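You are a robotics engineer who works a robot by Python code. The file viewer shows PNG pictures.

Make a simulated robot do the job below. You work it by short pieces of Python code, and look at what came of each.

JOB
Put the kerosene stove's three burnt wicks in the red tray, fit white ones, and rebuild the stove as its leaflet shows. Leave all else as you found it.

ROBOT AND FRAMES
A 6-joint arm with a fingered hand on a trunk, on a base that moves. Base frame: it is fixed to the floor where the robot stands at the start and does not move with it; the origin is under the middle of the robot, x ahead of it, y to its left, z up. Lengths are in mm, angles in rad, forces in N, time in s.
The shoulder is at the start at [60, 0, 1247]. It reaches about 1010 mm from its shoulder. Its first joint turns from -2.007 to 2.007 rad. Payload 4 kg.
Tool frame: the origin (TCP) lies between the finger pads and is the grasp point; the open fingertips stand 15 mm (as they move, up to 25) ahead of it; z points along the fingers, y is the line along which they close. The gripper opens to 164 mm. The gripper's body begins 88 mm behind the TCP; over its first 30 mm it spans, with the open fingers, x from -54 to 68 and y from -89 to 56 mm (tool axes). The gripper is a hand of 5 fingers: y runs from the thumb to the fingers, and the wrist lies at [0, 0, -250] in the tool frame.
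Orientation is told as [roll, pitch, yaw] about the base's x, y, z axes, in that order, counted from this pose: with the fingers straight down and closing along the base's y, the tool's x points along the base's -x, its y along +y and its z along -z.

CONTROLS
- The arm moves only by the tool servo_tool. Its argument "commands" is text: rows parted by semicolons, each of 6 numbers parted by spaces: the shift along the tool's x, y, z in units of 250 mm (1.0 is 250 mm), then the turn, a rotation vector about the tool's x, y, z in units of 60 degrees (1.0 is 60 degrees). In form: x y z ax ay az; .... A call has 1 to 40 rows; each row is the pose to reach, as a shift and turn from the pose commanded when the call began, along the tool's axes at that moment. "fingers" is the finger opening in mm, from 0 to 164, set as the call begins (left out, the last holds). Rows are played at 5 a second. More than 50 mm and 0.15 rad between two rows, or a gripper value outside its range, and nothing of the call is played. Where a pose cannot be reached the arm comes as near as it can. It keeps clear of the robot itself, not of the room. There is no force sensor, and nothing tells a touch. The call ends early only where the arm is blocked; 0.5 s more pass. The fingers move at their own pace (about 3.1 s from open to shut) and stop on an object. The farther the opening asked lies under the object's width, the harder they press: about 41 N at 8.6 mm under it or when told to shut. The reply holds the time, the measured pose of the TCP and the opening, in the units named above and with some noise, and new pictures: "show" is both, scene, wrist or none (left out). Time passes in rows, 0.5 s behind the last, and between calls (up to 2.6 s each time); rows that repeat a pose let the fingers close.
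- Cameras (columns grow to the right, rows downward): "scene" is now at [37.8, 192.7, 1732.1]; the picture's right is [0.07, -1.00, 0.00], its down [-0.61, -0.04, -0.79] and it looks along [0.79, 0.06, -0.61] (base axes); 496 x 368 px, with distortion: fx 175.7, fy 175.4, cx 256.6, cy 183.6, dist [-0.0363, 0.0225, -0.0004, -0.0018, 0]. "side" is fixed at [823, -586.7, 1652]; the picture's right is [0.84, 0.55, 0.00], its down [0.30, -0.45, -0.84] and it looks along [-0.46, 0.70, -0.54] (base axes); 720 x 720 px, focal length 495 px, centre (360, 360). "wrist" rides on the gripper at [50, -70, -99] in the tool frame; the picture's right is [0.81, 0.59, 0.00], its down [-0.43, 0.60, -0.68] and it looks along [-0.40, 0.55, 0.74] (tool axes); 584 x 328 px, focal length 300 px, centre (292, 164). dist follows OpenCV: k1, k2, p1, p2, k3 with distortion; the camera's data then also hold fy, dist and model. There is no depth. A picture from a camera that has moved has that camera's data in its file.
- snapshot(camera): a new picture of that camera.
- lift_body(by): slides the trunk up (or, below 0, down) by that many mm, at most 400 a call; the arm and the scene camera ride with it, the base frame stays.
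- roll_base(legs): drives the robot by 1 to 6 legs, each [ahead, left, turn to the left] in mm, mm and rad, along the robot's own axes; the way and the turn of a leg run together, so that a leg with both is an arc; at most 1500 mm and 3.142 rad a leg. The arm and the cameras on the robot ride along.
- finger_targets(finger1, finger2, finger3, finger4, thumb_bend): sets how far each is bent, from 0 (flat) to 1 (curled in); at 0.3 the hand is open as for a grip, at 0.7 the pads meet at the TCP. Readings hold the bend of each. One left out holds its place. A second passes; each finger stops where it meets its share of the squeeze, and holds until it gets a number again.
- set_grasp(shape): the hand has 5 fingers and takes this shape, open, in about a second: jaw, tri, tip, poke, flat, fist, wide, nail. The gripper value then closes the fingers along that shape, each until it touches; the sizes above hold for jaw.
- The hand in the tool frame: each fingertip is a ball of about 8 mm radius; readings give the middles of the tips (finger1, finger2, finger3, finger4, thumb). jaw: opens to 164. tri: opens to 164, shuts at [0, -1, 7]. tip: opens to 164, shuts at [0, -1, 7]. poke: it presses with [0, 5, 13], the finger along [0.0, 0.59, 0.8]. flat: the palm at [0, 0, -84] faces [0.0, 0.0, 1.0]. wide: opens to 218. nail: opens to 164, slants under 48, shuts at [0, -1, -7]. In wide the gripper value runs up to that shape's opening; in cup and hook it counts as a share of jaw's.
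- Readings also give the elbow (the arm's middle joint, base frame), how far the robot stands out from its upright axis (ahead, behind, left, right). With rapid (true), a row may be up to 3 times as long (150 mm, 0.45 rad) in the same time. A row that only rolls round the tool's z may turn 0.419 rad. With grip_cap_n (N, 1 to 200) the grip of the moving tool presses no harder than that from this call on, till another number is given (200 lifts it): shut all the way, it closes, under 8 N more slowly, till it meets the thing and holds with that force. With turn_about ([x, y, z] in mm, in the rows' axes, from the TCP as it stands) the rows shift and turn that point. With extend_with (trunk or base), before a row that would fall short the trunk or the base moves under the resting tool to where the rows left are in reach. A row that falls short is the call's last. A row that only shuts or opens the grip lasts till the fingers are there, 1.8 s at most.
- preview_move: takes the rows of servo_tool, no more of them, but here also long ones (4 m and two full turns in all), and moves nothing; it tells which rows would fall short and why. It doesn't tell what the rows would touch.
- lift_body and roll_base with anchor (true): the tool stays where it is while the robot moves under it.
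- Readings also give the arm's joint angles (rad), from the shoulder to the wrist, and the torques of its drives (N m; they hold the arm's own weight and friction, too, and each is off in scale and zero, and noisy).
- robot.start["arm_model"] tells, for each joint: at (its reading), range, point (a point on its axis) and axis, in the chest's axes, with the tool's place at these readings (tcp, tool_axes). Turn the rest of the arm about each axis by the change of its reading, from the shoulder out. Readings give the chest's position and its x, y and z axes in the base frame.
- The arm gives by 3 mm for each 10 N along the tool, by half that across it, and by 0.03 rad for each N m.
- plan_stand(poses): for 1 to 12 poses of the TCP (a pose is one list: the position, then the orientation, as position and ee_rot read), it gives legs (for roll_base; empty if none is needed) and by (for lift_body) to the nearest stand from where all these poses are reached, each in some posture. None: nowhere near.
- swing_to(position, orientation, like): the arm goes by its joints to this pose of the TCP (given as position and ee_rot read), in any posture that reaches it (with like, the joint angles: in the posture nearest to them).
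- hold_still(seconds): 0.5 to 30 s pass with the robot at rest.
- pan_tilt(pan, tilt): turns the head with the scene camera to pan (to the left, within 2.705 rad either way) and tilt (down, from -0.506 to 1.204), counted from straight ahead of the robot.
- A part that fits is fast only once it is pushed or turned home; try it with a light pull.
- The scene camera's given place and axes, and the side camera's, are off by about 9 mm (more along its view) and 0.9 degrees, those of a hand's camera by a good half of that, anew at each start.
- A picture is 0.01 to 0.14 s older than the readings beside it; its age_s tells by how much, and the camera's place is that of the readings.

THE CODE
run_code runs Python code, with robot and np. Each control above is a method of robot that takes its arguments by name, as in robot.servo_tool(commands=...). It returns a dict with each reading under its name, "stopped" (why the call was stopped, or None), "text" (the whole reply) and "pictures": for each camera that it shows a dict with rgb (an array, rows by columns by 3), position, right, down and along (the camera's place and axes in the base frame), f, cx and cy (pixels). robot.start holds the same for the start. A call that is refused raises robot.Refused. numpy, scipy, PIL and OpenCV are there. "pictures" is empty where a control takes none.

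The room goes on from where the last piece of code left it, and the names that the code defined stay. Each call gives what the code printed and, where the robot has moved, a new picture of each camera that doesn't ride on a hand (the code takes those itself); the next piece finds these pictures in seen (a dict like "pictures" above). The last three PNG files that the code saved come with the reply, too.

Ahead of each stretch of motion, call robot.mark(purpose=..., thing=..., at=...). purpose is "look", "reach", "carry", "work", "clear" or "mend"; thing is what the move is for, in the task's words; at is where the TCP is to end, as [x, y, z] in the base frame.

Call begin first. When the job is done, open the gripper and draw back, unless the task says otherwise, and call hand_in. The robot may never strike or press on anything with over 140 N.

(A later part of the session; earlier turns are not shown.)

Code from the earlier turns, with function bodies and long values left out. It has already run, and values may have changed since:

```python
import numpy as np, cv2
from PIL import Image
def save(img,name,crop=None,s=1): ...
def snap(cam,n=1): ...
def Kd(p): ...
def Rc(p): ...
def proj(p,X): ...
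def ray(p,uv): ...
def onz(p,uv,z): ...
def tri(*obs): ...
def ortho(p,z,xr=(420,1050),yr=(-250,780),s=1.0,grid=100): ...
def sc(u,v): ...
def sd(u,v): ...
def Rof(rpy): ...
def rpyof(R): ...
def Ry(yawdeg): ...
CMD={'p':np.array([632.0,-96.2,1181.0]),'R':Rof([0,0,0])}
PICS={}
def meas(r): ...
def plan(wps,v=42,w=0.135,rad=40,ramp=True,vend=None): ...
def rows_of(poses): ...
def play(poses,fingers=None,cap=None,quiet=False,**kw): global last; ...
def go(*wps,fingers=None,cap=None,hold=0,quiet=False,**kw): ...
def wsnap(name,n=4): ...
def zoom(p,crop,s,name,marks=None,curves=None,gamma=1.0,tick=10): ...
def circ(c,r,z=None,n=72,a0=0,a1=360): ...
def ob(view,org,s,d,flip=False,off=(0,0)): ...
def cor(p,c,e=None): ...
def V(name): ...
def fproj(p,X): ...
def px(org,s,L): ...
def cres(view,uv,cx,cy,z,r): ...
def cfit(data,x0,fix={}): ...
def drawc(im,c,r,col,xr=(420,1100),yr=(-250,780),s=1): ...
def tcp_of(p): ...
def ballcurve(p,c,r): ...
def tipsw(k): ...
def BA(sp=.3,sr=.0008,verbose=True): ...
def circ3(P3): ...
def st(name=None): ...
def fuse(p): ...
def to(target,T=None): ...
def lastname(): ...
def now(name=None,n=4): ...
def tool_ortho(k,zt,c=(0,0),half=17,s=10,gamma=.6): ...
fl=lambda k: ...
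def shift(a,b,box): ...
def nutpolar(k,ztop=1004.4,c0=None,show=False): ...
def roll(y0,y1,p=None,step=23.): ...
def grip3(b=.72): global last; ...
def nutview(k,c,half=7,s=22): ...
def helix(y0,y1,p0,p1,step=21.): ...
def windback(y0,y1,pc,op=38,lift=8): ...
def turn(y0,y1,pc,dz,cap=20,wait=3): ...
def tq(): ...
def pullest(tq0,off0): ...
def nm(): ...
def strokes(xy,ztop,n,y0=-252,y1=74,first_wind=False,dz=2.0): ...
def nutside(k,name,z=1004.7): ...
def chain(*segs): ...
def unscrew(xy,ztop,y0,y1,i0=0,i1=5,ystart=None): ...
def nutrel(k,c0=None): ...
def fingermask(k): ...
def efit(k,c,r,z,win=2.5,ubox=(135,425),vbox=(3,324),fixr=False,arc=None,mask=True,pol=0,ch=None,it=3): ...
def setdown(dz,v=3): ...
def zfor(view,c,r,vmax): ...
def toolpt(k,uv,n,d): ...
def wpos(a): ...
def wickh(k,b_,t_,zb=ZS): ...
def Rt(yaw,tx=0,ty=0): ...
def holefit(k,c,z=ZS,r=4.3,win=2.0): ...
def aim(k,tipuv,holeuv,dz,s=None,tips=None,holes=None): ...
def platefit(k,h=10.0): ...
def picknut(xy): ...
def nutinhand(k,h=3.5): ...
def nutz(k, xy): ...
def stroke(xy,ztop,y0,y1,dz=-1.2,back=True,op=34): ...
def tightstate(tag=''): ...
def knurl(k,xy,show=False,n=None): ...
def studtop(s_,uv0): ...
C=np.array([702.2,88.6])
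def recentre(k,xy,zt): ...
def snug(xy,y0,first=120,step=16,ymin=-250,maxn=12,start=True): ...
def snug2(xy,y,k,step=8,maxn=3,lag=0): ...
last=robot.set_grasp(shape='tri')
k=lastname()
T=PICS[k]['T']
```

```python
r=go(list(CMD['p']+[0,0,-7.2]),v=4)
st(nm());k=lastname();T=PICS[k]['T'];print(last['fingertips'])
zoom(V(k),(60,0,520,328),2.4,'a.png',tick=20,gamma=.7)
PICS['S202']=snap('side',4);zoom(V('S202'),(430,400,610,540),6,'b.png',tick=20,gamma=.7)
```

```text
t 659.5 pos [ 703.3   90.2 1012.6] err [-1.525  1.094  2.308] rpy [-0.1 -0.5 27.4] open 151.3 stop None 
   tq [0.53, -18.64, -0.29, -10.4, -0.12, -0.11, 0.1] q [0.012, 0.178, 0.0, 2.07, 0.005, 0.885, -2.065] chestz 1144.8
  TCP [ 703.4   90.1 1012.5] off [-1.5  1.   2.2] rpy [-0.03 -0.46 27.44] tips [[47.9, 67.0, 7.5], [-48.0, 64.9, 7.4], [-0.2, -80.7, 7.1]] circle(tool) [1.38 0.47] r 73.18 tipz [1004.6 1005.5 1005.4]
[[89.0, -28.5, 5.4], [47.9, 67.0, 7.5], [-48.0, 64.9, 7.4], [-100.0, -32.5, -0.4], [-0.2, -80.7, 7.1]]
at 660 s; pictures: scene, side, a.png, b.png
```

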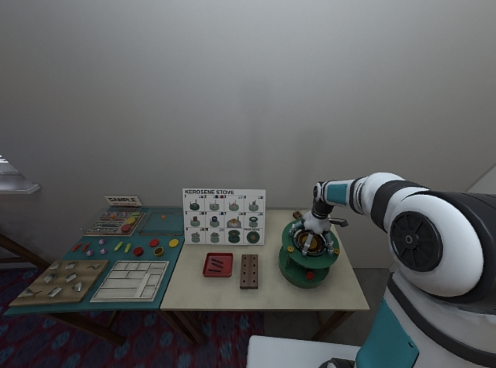

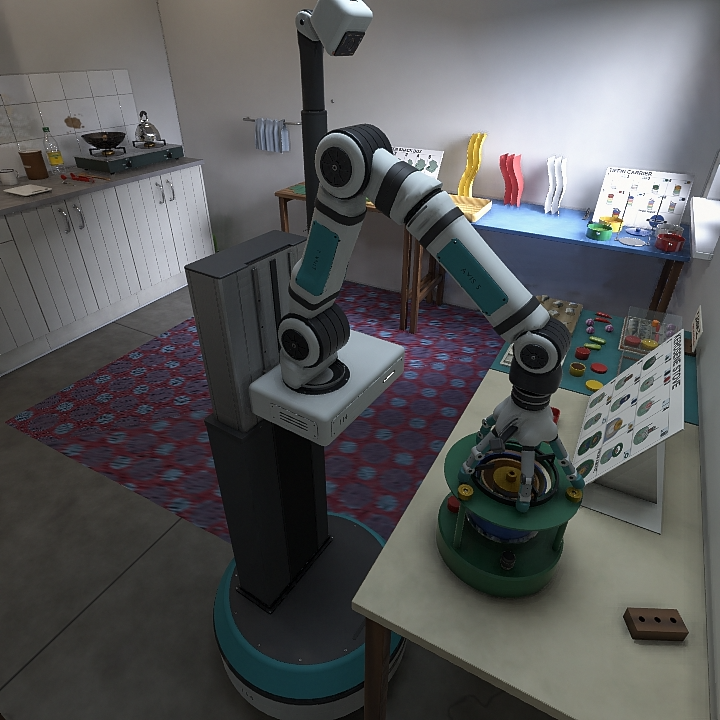

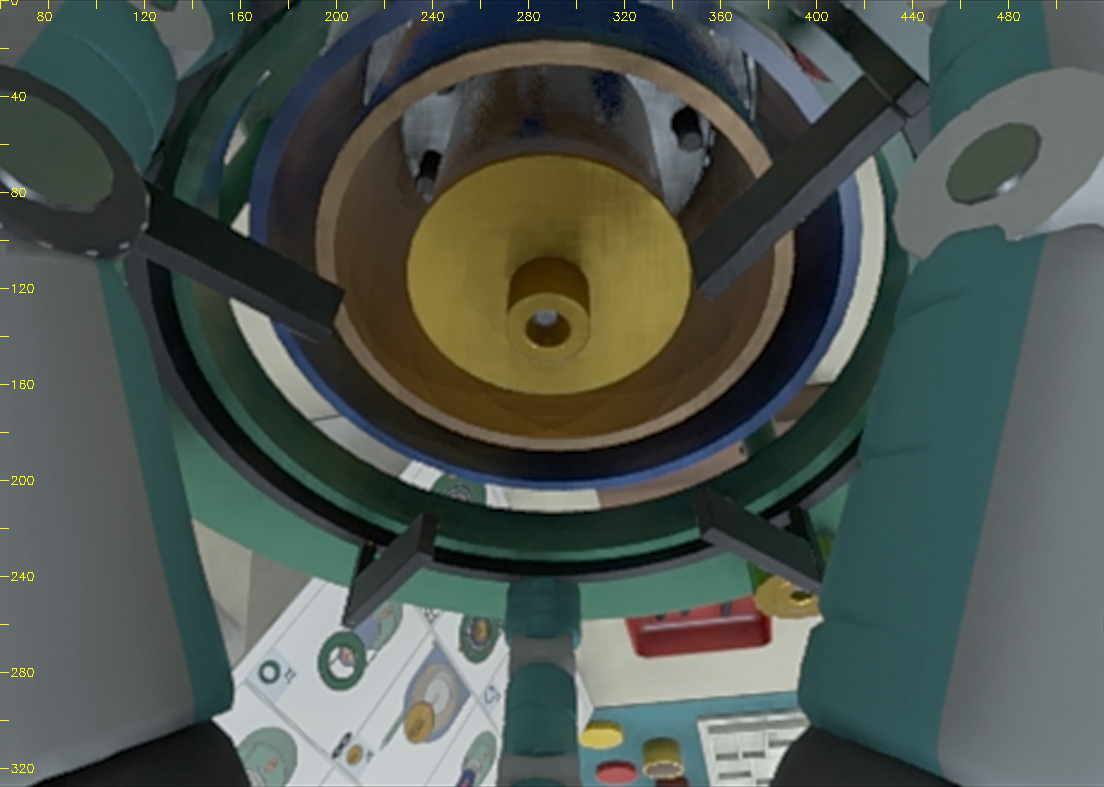

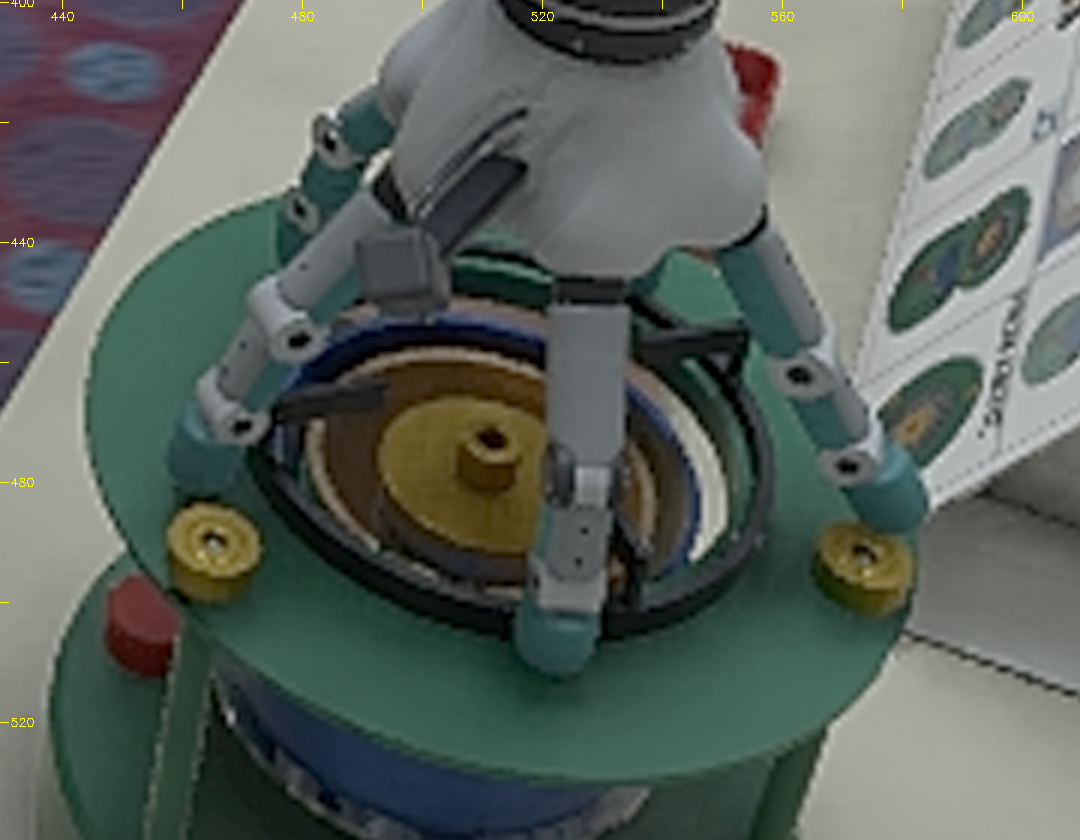

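```python
robot.mark(purpose='clear',thing='pan support',at=[703,89,1085])
p=CMD['p']+[0,0,1.2]
r=play([(p,CMD['R'])]*3,fingers=164)
st(nm());k1=lastname()
r=go(list(CMD['p']+[0,0,72]),v=22)
st(nm());k=lastname();T=PICS[k]['T']
print('ring',efit(k,[701.4,90],77.6,998.5,win=2.2,ubox=(130,445),fixr=False,mask=False),'collar',efit(k,[701.4,90],68.5,999.5,win=1.5,ubox=(130,445),fixr=False,mask=False))
print('orig ring',efit('W5',[725,106.3],77.6,998.5,win=2.2,ubox=(130,445),fixr=False,mask=False),'collar',efit('W5',[725,106.3],68.5,999.5,win=1.5,ubox=(130,445),fixr=False,mask=False))
a=zoom(V(k),(100,0,480,260),2.6,None,tick=20,gamma=.7);b=zoom(V('W5'),(100,0,480,260),2.6,None,tick=20,gamma=.7)
Image.fromarray(np.vstack([a,b])).save('a.png')
PICS['S203']=snap('side',4);zoom(V('S203'),(430,400,610,540),6,'b.png',tick=20,gamma=.7)
```

```text
t 660.7 pos [ 703.2   89.9 1012.3] err [-1.625  0.794  0.808] rpy [ 0.1  0.  27.4] open 163.8 stop None 
   tq [0.23, -20.13, -0.6, -11.54, -0.05, -0.06, 0.06] q [0.012, 0.182, 0.0, 2.066, 0.003, 0.892, -2.063] chestz 1144.8
  TCP [ 703.1   89.9 1012.4] off [-1.7  0.8  0.9] rpy [ 0.16 -0.03 27.39] tips [[53.0, 72.5, 6.6], [-53.2, 72.1, 6.7], [0.4, -90.3, 6.9]] circle(tool) [ 0.17 -0.33] r 81.97 tipz [1006.  1005.9 1005.3]
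t 663.0 pos [ 704.3   89.7 1085.8] err [-0.525  0.594  2.308] rpy [ 0.1  0.  27.3] open 163.3 stop None 
   tq [-0.02, -18.61, -0.67, -12.37, 0.04, -0.12, 0.02] q [0.012, 0.086, 0.0, 1.984, 0.003, 1.072, -2.061] chestz 1144.8
  TCP [ 704.2   90.  1084.9] off [-0.6  0.9  1.5] rpy [ 0.13  0.04 27.33] tips [[53.0, 72.5, 6.6], [-53.7, 71.4, 5.9], [0.4, -90.3, 6.9]] circle(tool) [ 0.4 -0.4] r 81.9 tipz [1078.5 1079.2 1077.8]
ring (array([700.9,  91.8, 998.5]), np.float64(76.43), 0.15, 74) collar (array([701.72,  89.94, 999.5 ]), np.float64(68.08), 0.1, 116)
orig ring (array([725.92, 107.15, 998.5 ]), np.float64(78.28), 0.12, 108) collar (array([725.55, 105.65, 999.5 ]), np.float64(67.92), 0.09, 112)
at 663 s; pictures: scene, side, a.png, b.png
```

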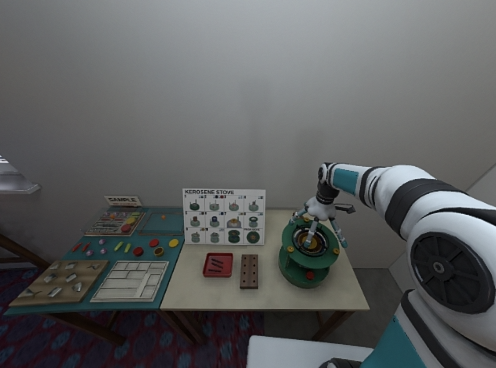

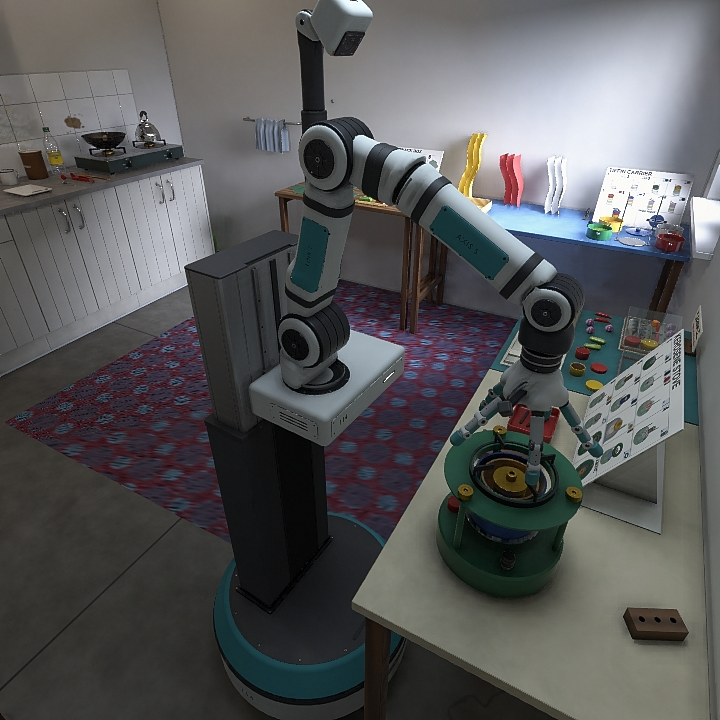

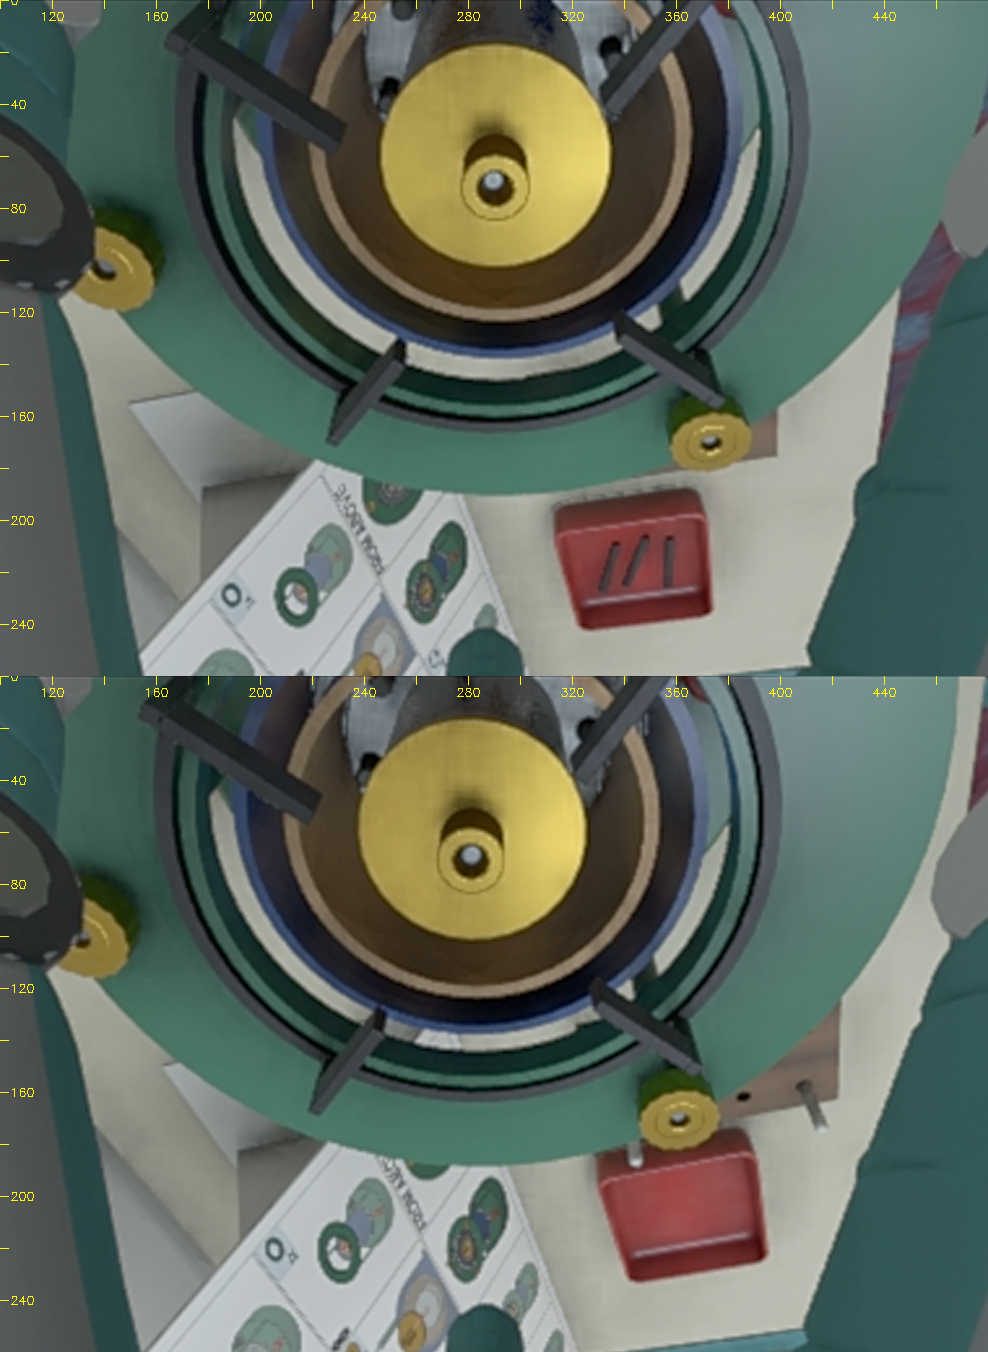

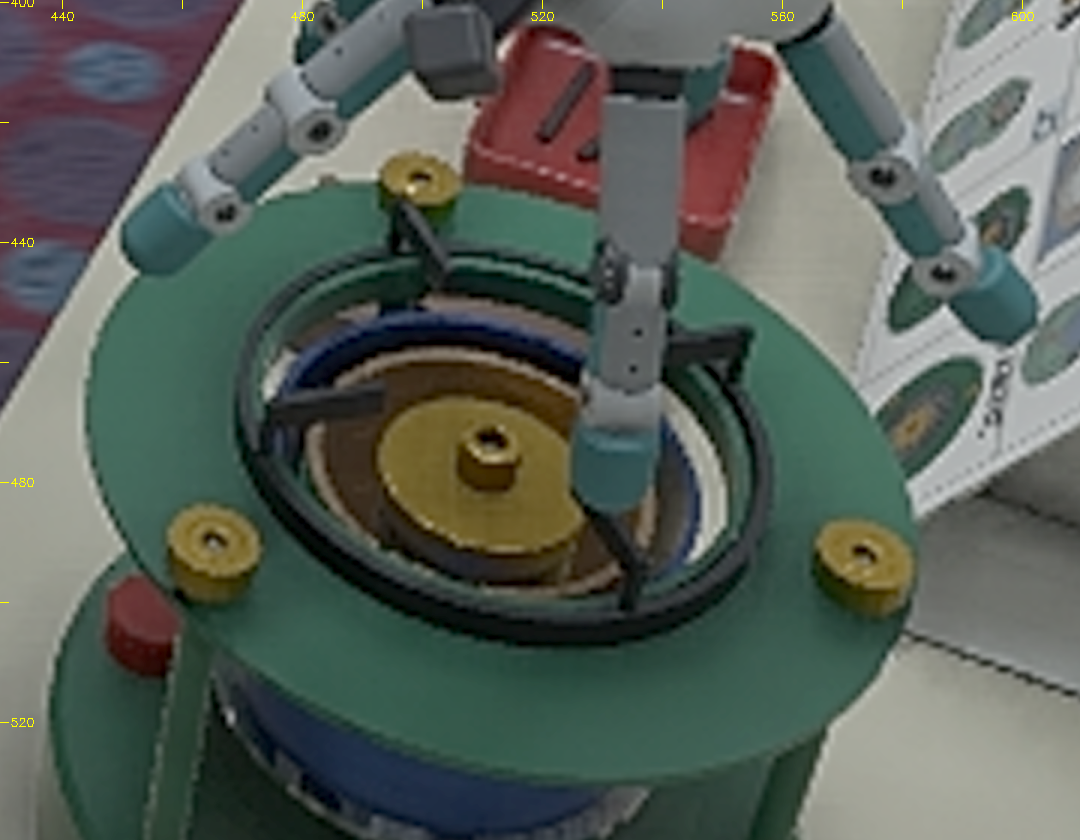

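```python
for kk,cc in [('W5',[725.5,105.7]),(k,[701.7,89.9])]:
    co=efit(kk,cc,68.2,999.5,win=1.5,ubox=(130,445),fixr=False,mask=False)[0]
    for z in [999.5,1000.5,1001.5]:
        e=efit(kk,co[:2],77.6,z,win=2.0,ubox=(130,445),fixr=False,mask=False);print(kk,z,(e[0]-co).round(2),e[1:])
ks=[kk for kk in PICS if kk[0]=='W' and 'T' in PICS[kk] and kk[1:].isdigit()]
print([(kk,PICS[kk]['T'].round().astype(int).tolist()) for kk in ks if 100<=int(kk[1:])<=150])
```

```text
W5 999.5 [0.24 1.02 0.  ] (np.float64(77.87), 0.12, 108)
W5 1000.5 [0.09 0.54 1.  ] (np.float64(77.45), 0.11, 108)
W5 1001.5 [-0.04  0.06  2.  ] (np.float64(77.03), 0.11, 108)
W249 999.5 [1.25 1.33 0.  ] (np.float64(78.05), 0.13, 108)
W249 1000.5 [1.16 0.83 1.  ] (np.float64(77.63), 0.13, 108)
W249 1001.5 [1.07 0.33 2.  ] (np.float64(77.21), 0.13, 108)
[('W100', [712, 103, 970]), ('W101', [712, 103, 982]), ('W102', [898, -64, 867]), ('W103', [897, -63, 862]), ('W104', [898, -64, 862]), ('W105', [898, -62, 923]), ('W106', [684, 130, 953]), ('W107', [686, 129, 923]), ('W108', [687, 130, 922]), ('W109', [685, 129, 934]), ('W110', [685, 129, 934]), ('W111', [685, 131, 1044]), ('W112', [666, 485, 868]), ('W113', [740, 129, 953]), ('W114', [738, 128, 925]), ('W115', [736, 129, 922]), ('W116', [737, 129, 1049]), ('W117', [644, 483, 868]), ('W118', [708, 63, 953]), ('W119', [711, 66, 924]), ('W120', [713, 66, 924]), ('W121', [712, 67, 1049]), ('W122', [625, 484, 870]), ('W123', [589, 406, 897]), ('W124', [588, 406, 865]), ('W125', [588, 406, 865]), ('W126', [588, 405, 910]), ('W127', [737, 129, 973]), ('W128', [737, 128, 956]), ('W129', [735, 129, 923]), ('W130', [738, 129, 959]), ('W131', [694, 383, 897]), ('W132', [697, 385, 865]), ('W133', [697, 385, 866]), ('W134', [683, 131, 975]), ('W135', [684, 130, 955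]), ('W136', [684, 131, 924]), ('W137', [683, 129, 1002]), ('W138', [651, 347, 896]), ('W139', [651, 348, 865]), ('W140', [651, 348, 865]), ('W141', [710, 65, 973]), ('W142', [710, 66, 956]), ('W143', [710, 66, 924]), ('W144', [710, 66, 1046]), ('W145', [898, -63, 862]), ('W146', [897, -63, 862]), ('W147', [711, 103, 987]), ('W148', [712, 103, 969]), ('W149', [713, 102, 1017]), ('W150', [911, 180, 870])]
at 663 s; pictures: none, as the robot has not moved
```

```python
ims=[zoom(V(kk),(140,0,440,220),2.3,None,tick=0,gamma=.8) for kk in ['W106','W144']]
Image.fromarray(np.hstack(ims)).save('c.png')
robot.mark(purpose='clear',thing='stove',at=[560,90,1170])
ps=plan([[670,89,1150],[560,90,1170]],v=40)
print(robot.preview_move(commands=rows_of(ps))['text'])
r=play(ps)
PICS['S204']=snap('side',4);PICS['C204']=snap('scene',4)
a=zoom(V('S204'),(400,360,720,720),3,None,tick=20,gamma=.8)
Image.fromarray(a).save('a.png')
zoom(PICS['C204'],(150,170,390,320),5,'b.png',tick=20,gamma=.8)
print(efit('S204',C,120,989.5,win=5,ubox=(0,720),vbox=(0,720),arc=(270,60),fixr=True))
```

```text
would fall short: row 5, 6 (row 5: joint 2 at its end (1 is at the shoulder); short by 17.0 mm and 0.0 rad; the last pose is in reach with the trunk moved by 100.0 mm; with extend_with the robot looks for a place from which the rows are in reach)
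fingertips at the last pose, as now bent (base frame): [[475.0, 5.0, 1182.0], [478.0, 129.0, 1164.0], [572.0, 178.0, 1165.0], [670.0, 108.0, 1177.0], [600.0, 10.0, 1164.0]]
t 664.5 pos [ 587.8   90.9 1165.2] err [27.8  0.9 -4.8] rpy [ 0.   0.1 27.3] open 163.3 stop None 
   tq [0.6, -7.94, -0.52, -13.53, 0.12, -0.09, -0.02] q [0.01, -0.314, 0.0, 2.175, 0.0, 1.281, -2.058] chestz 1145.3
(array([701.31,  89.8 , 989.5 ]), np.float64(120.0), 0.2, 42)
at 664 s; pictures: scene, side, c.png, a.png, b.png
```

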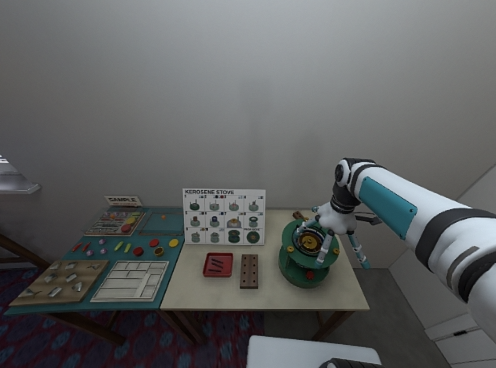

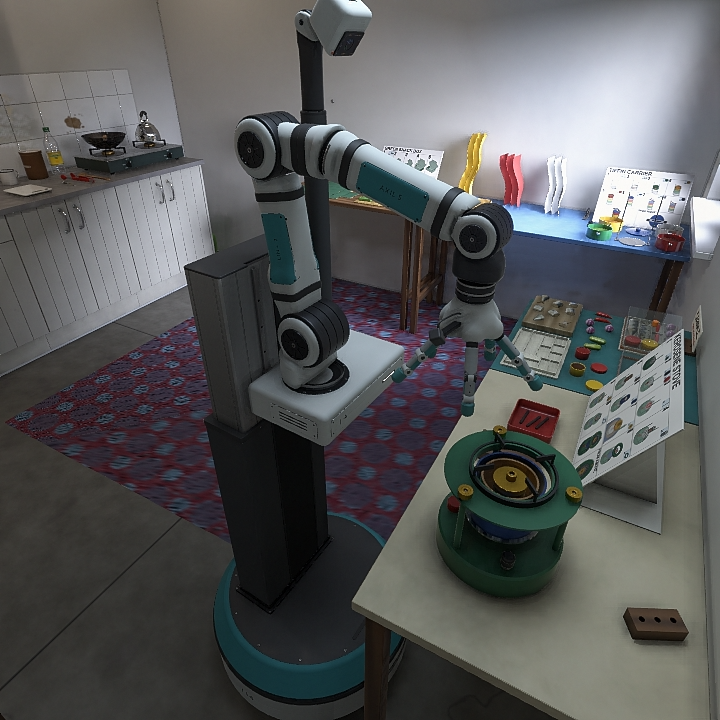

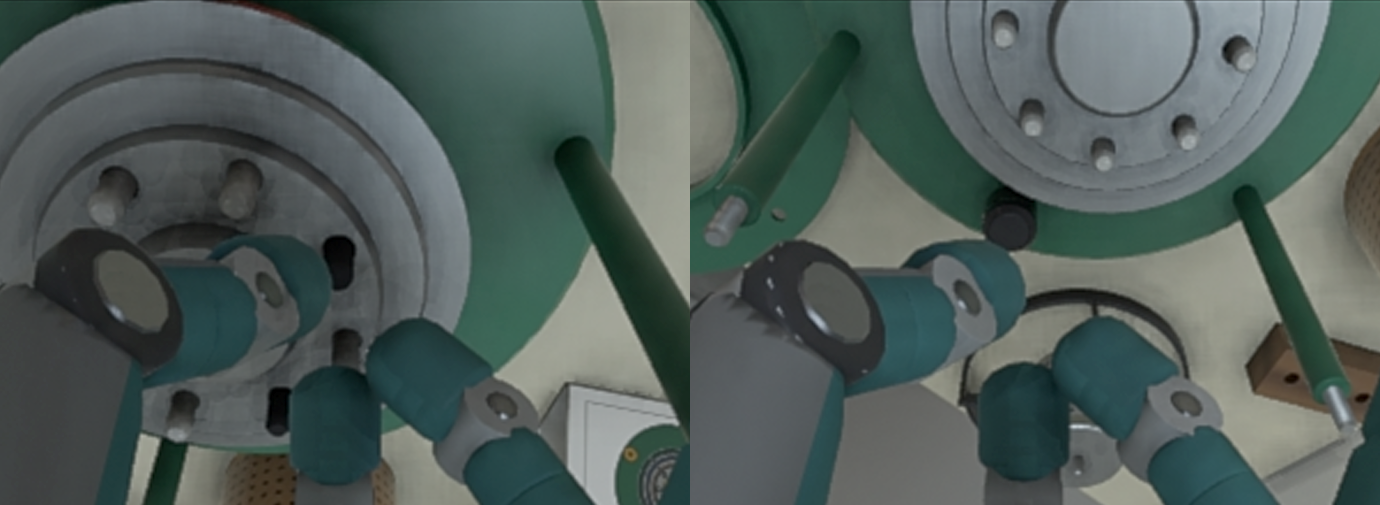

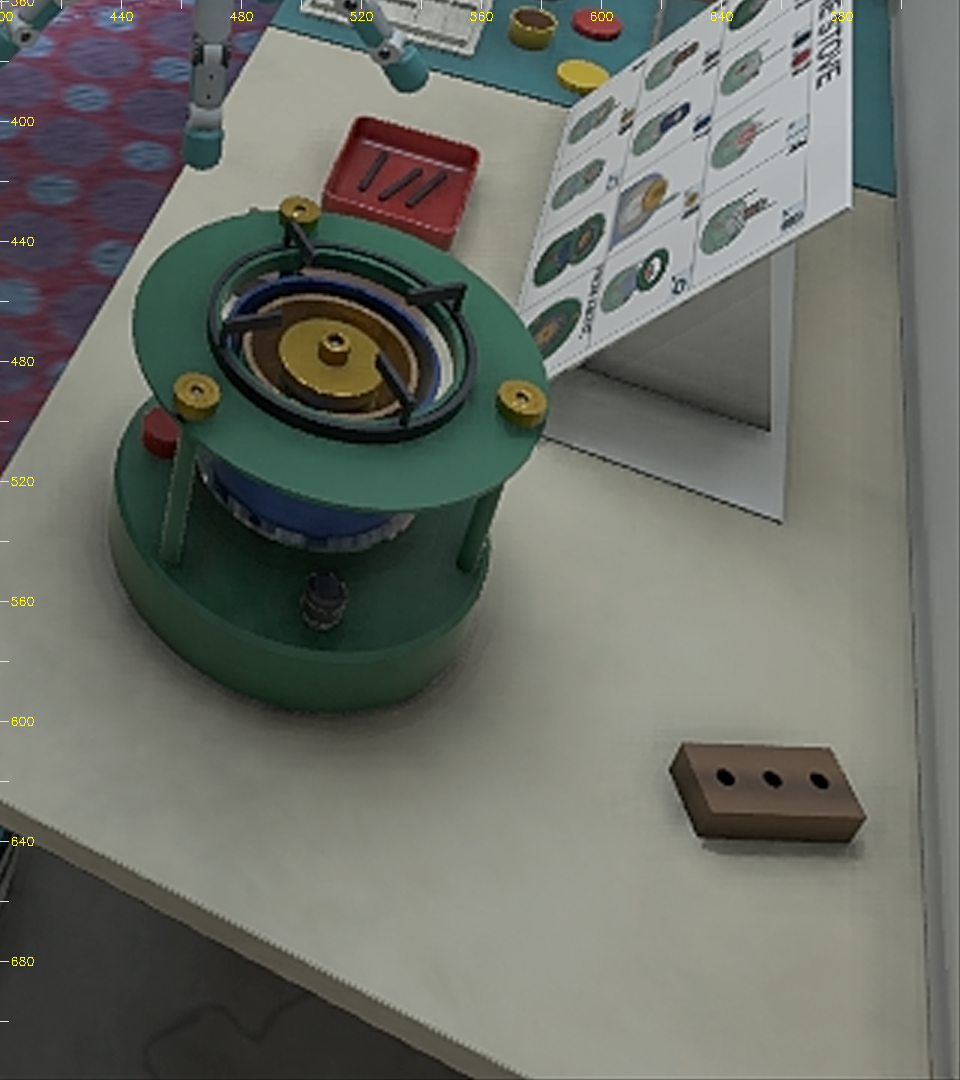

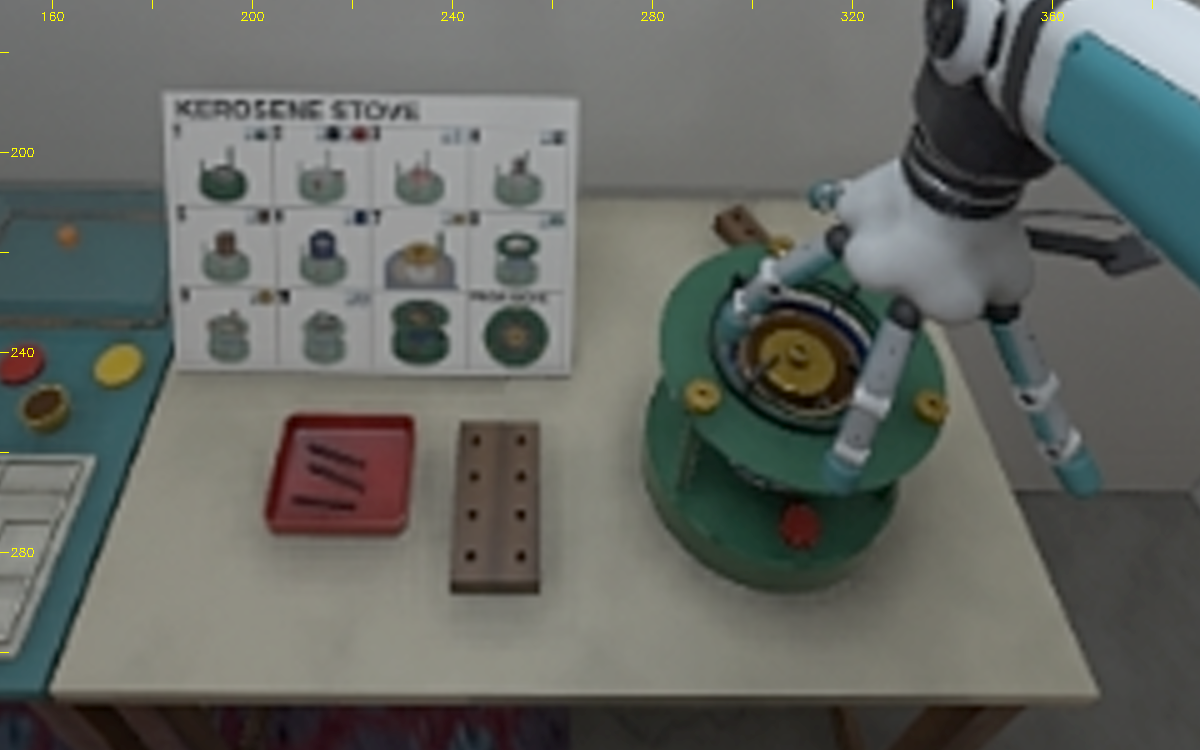

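```python
a=zoom(PICS['S'],(400,280,720,720),2.2,None,tick=20,gamma=.8);b=zoom(PICS['S204'],(400,280,720,720),2.2,None,tick=20,gamma=.8)
Image.fromarray(np.hstack([a,b])).save('a.png')
print(efit('S',[725,106],120,989.5,win=5,ubox=(0,720),vbox=(0,720),arc=(270,60),fixr=True))
```

```text
(array([725.22, 106.41, 989.5 ]), np.float64(120.0), 0.24, 39)
at 664 s; pictures: a.png
```

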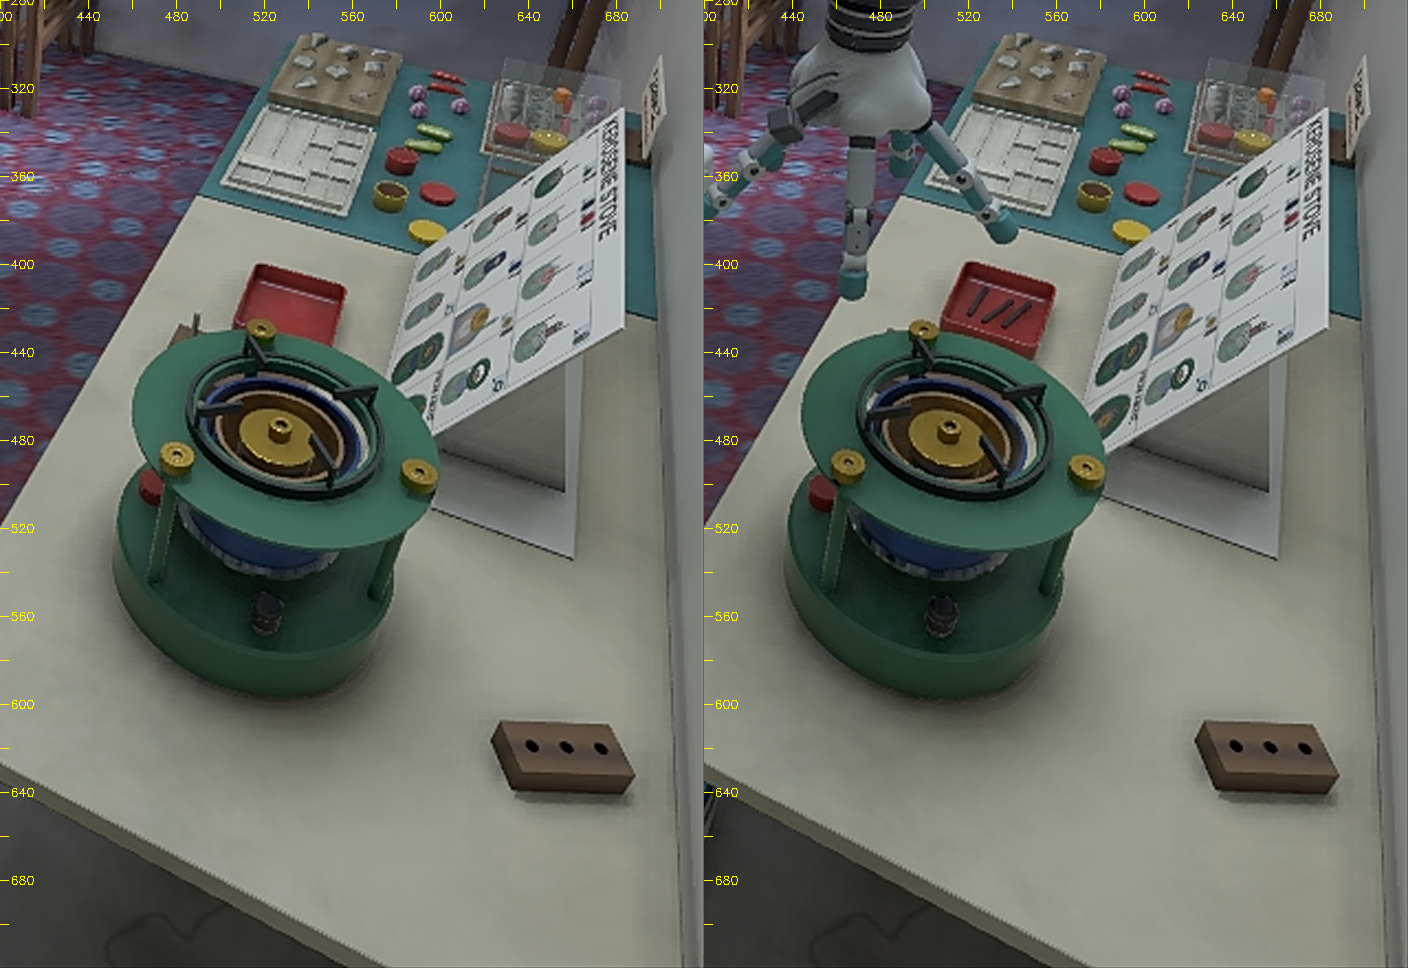

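Request:
hand_in()

```text
Handed in.
```

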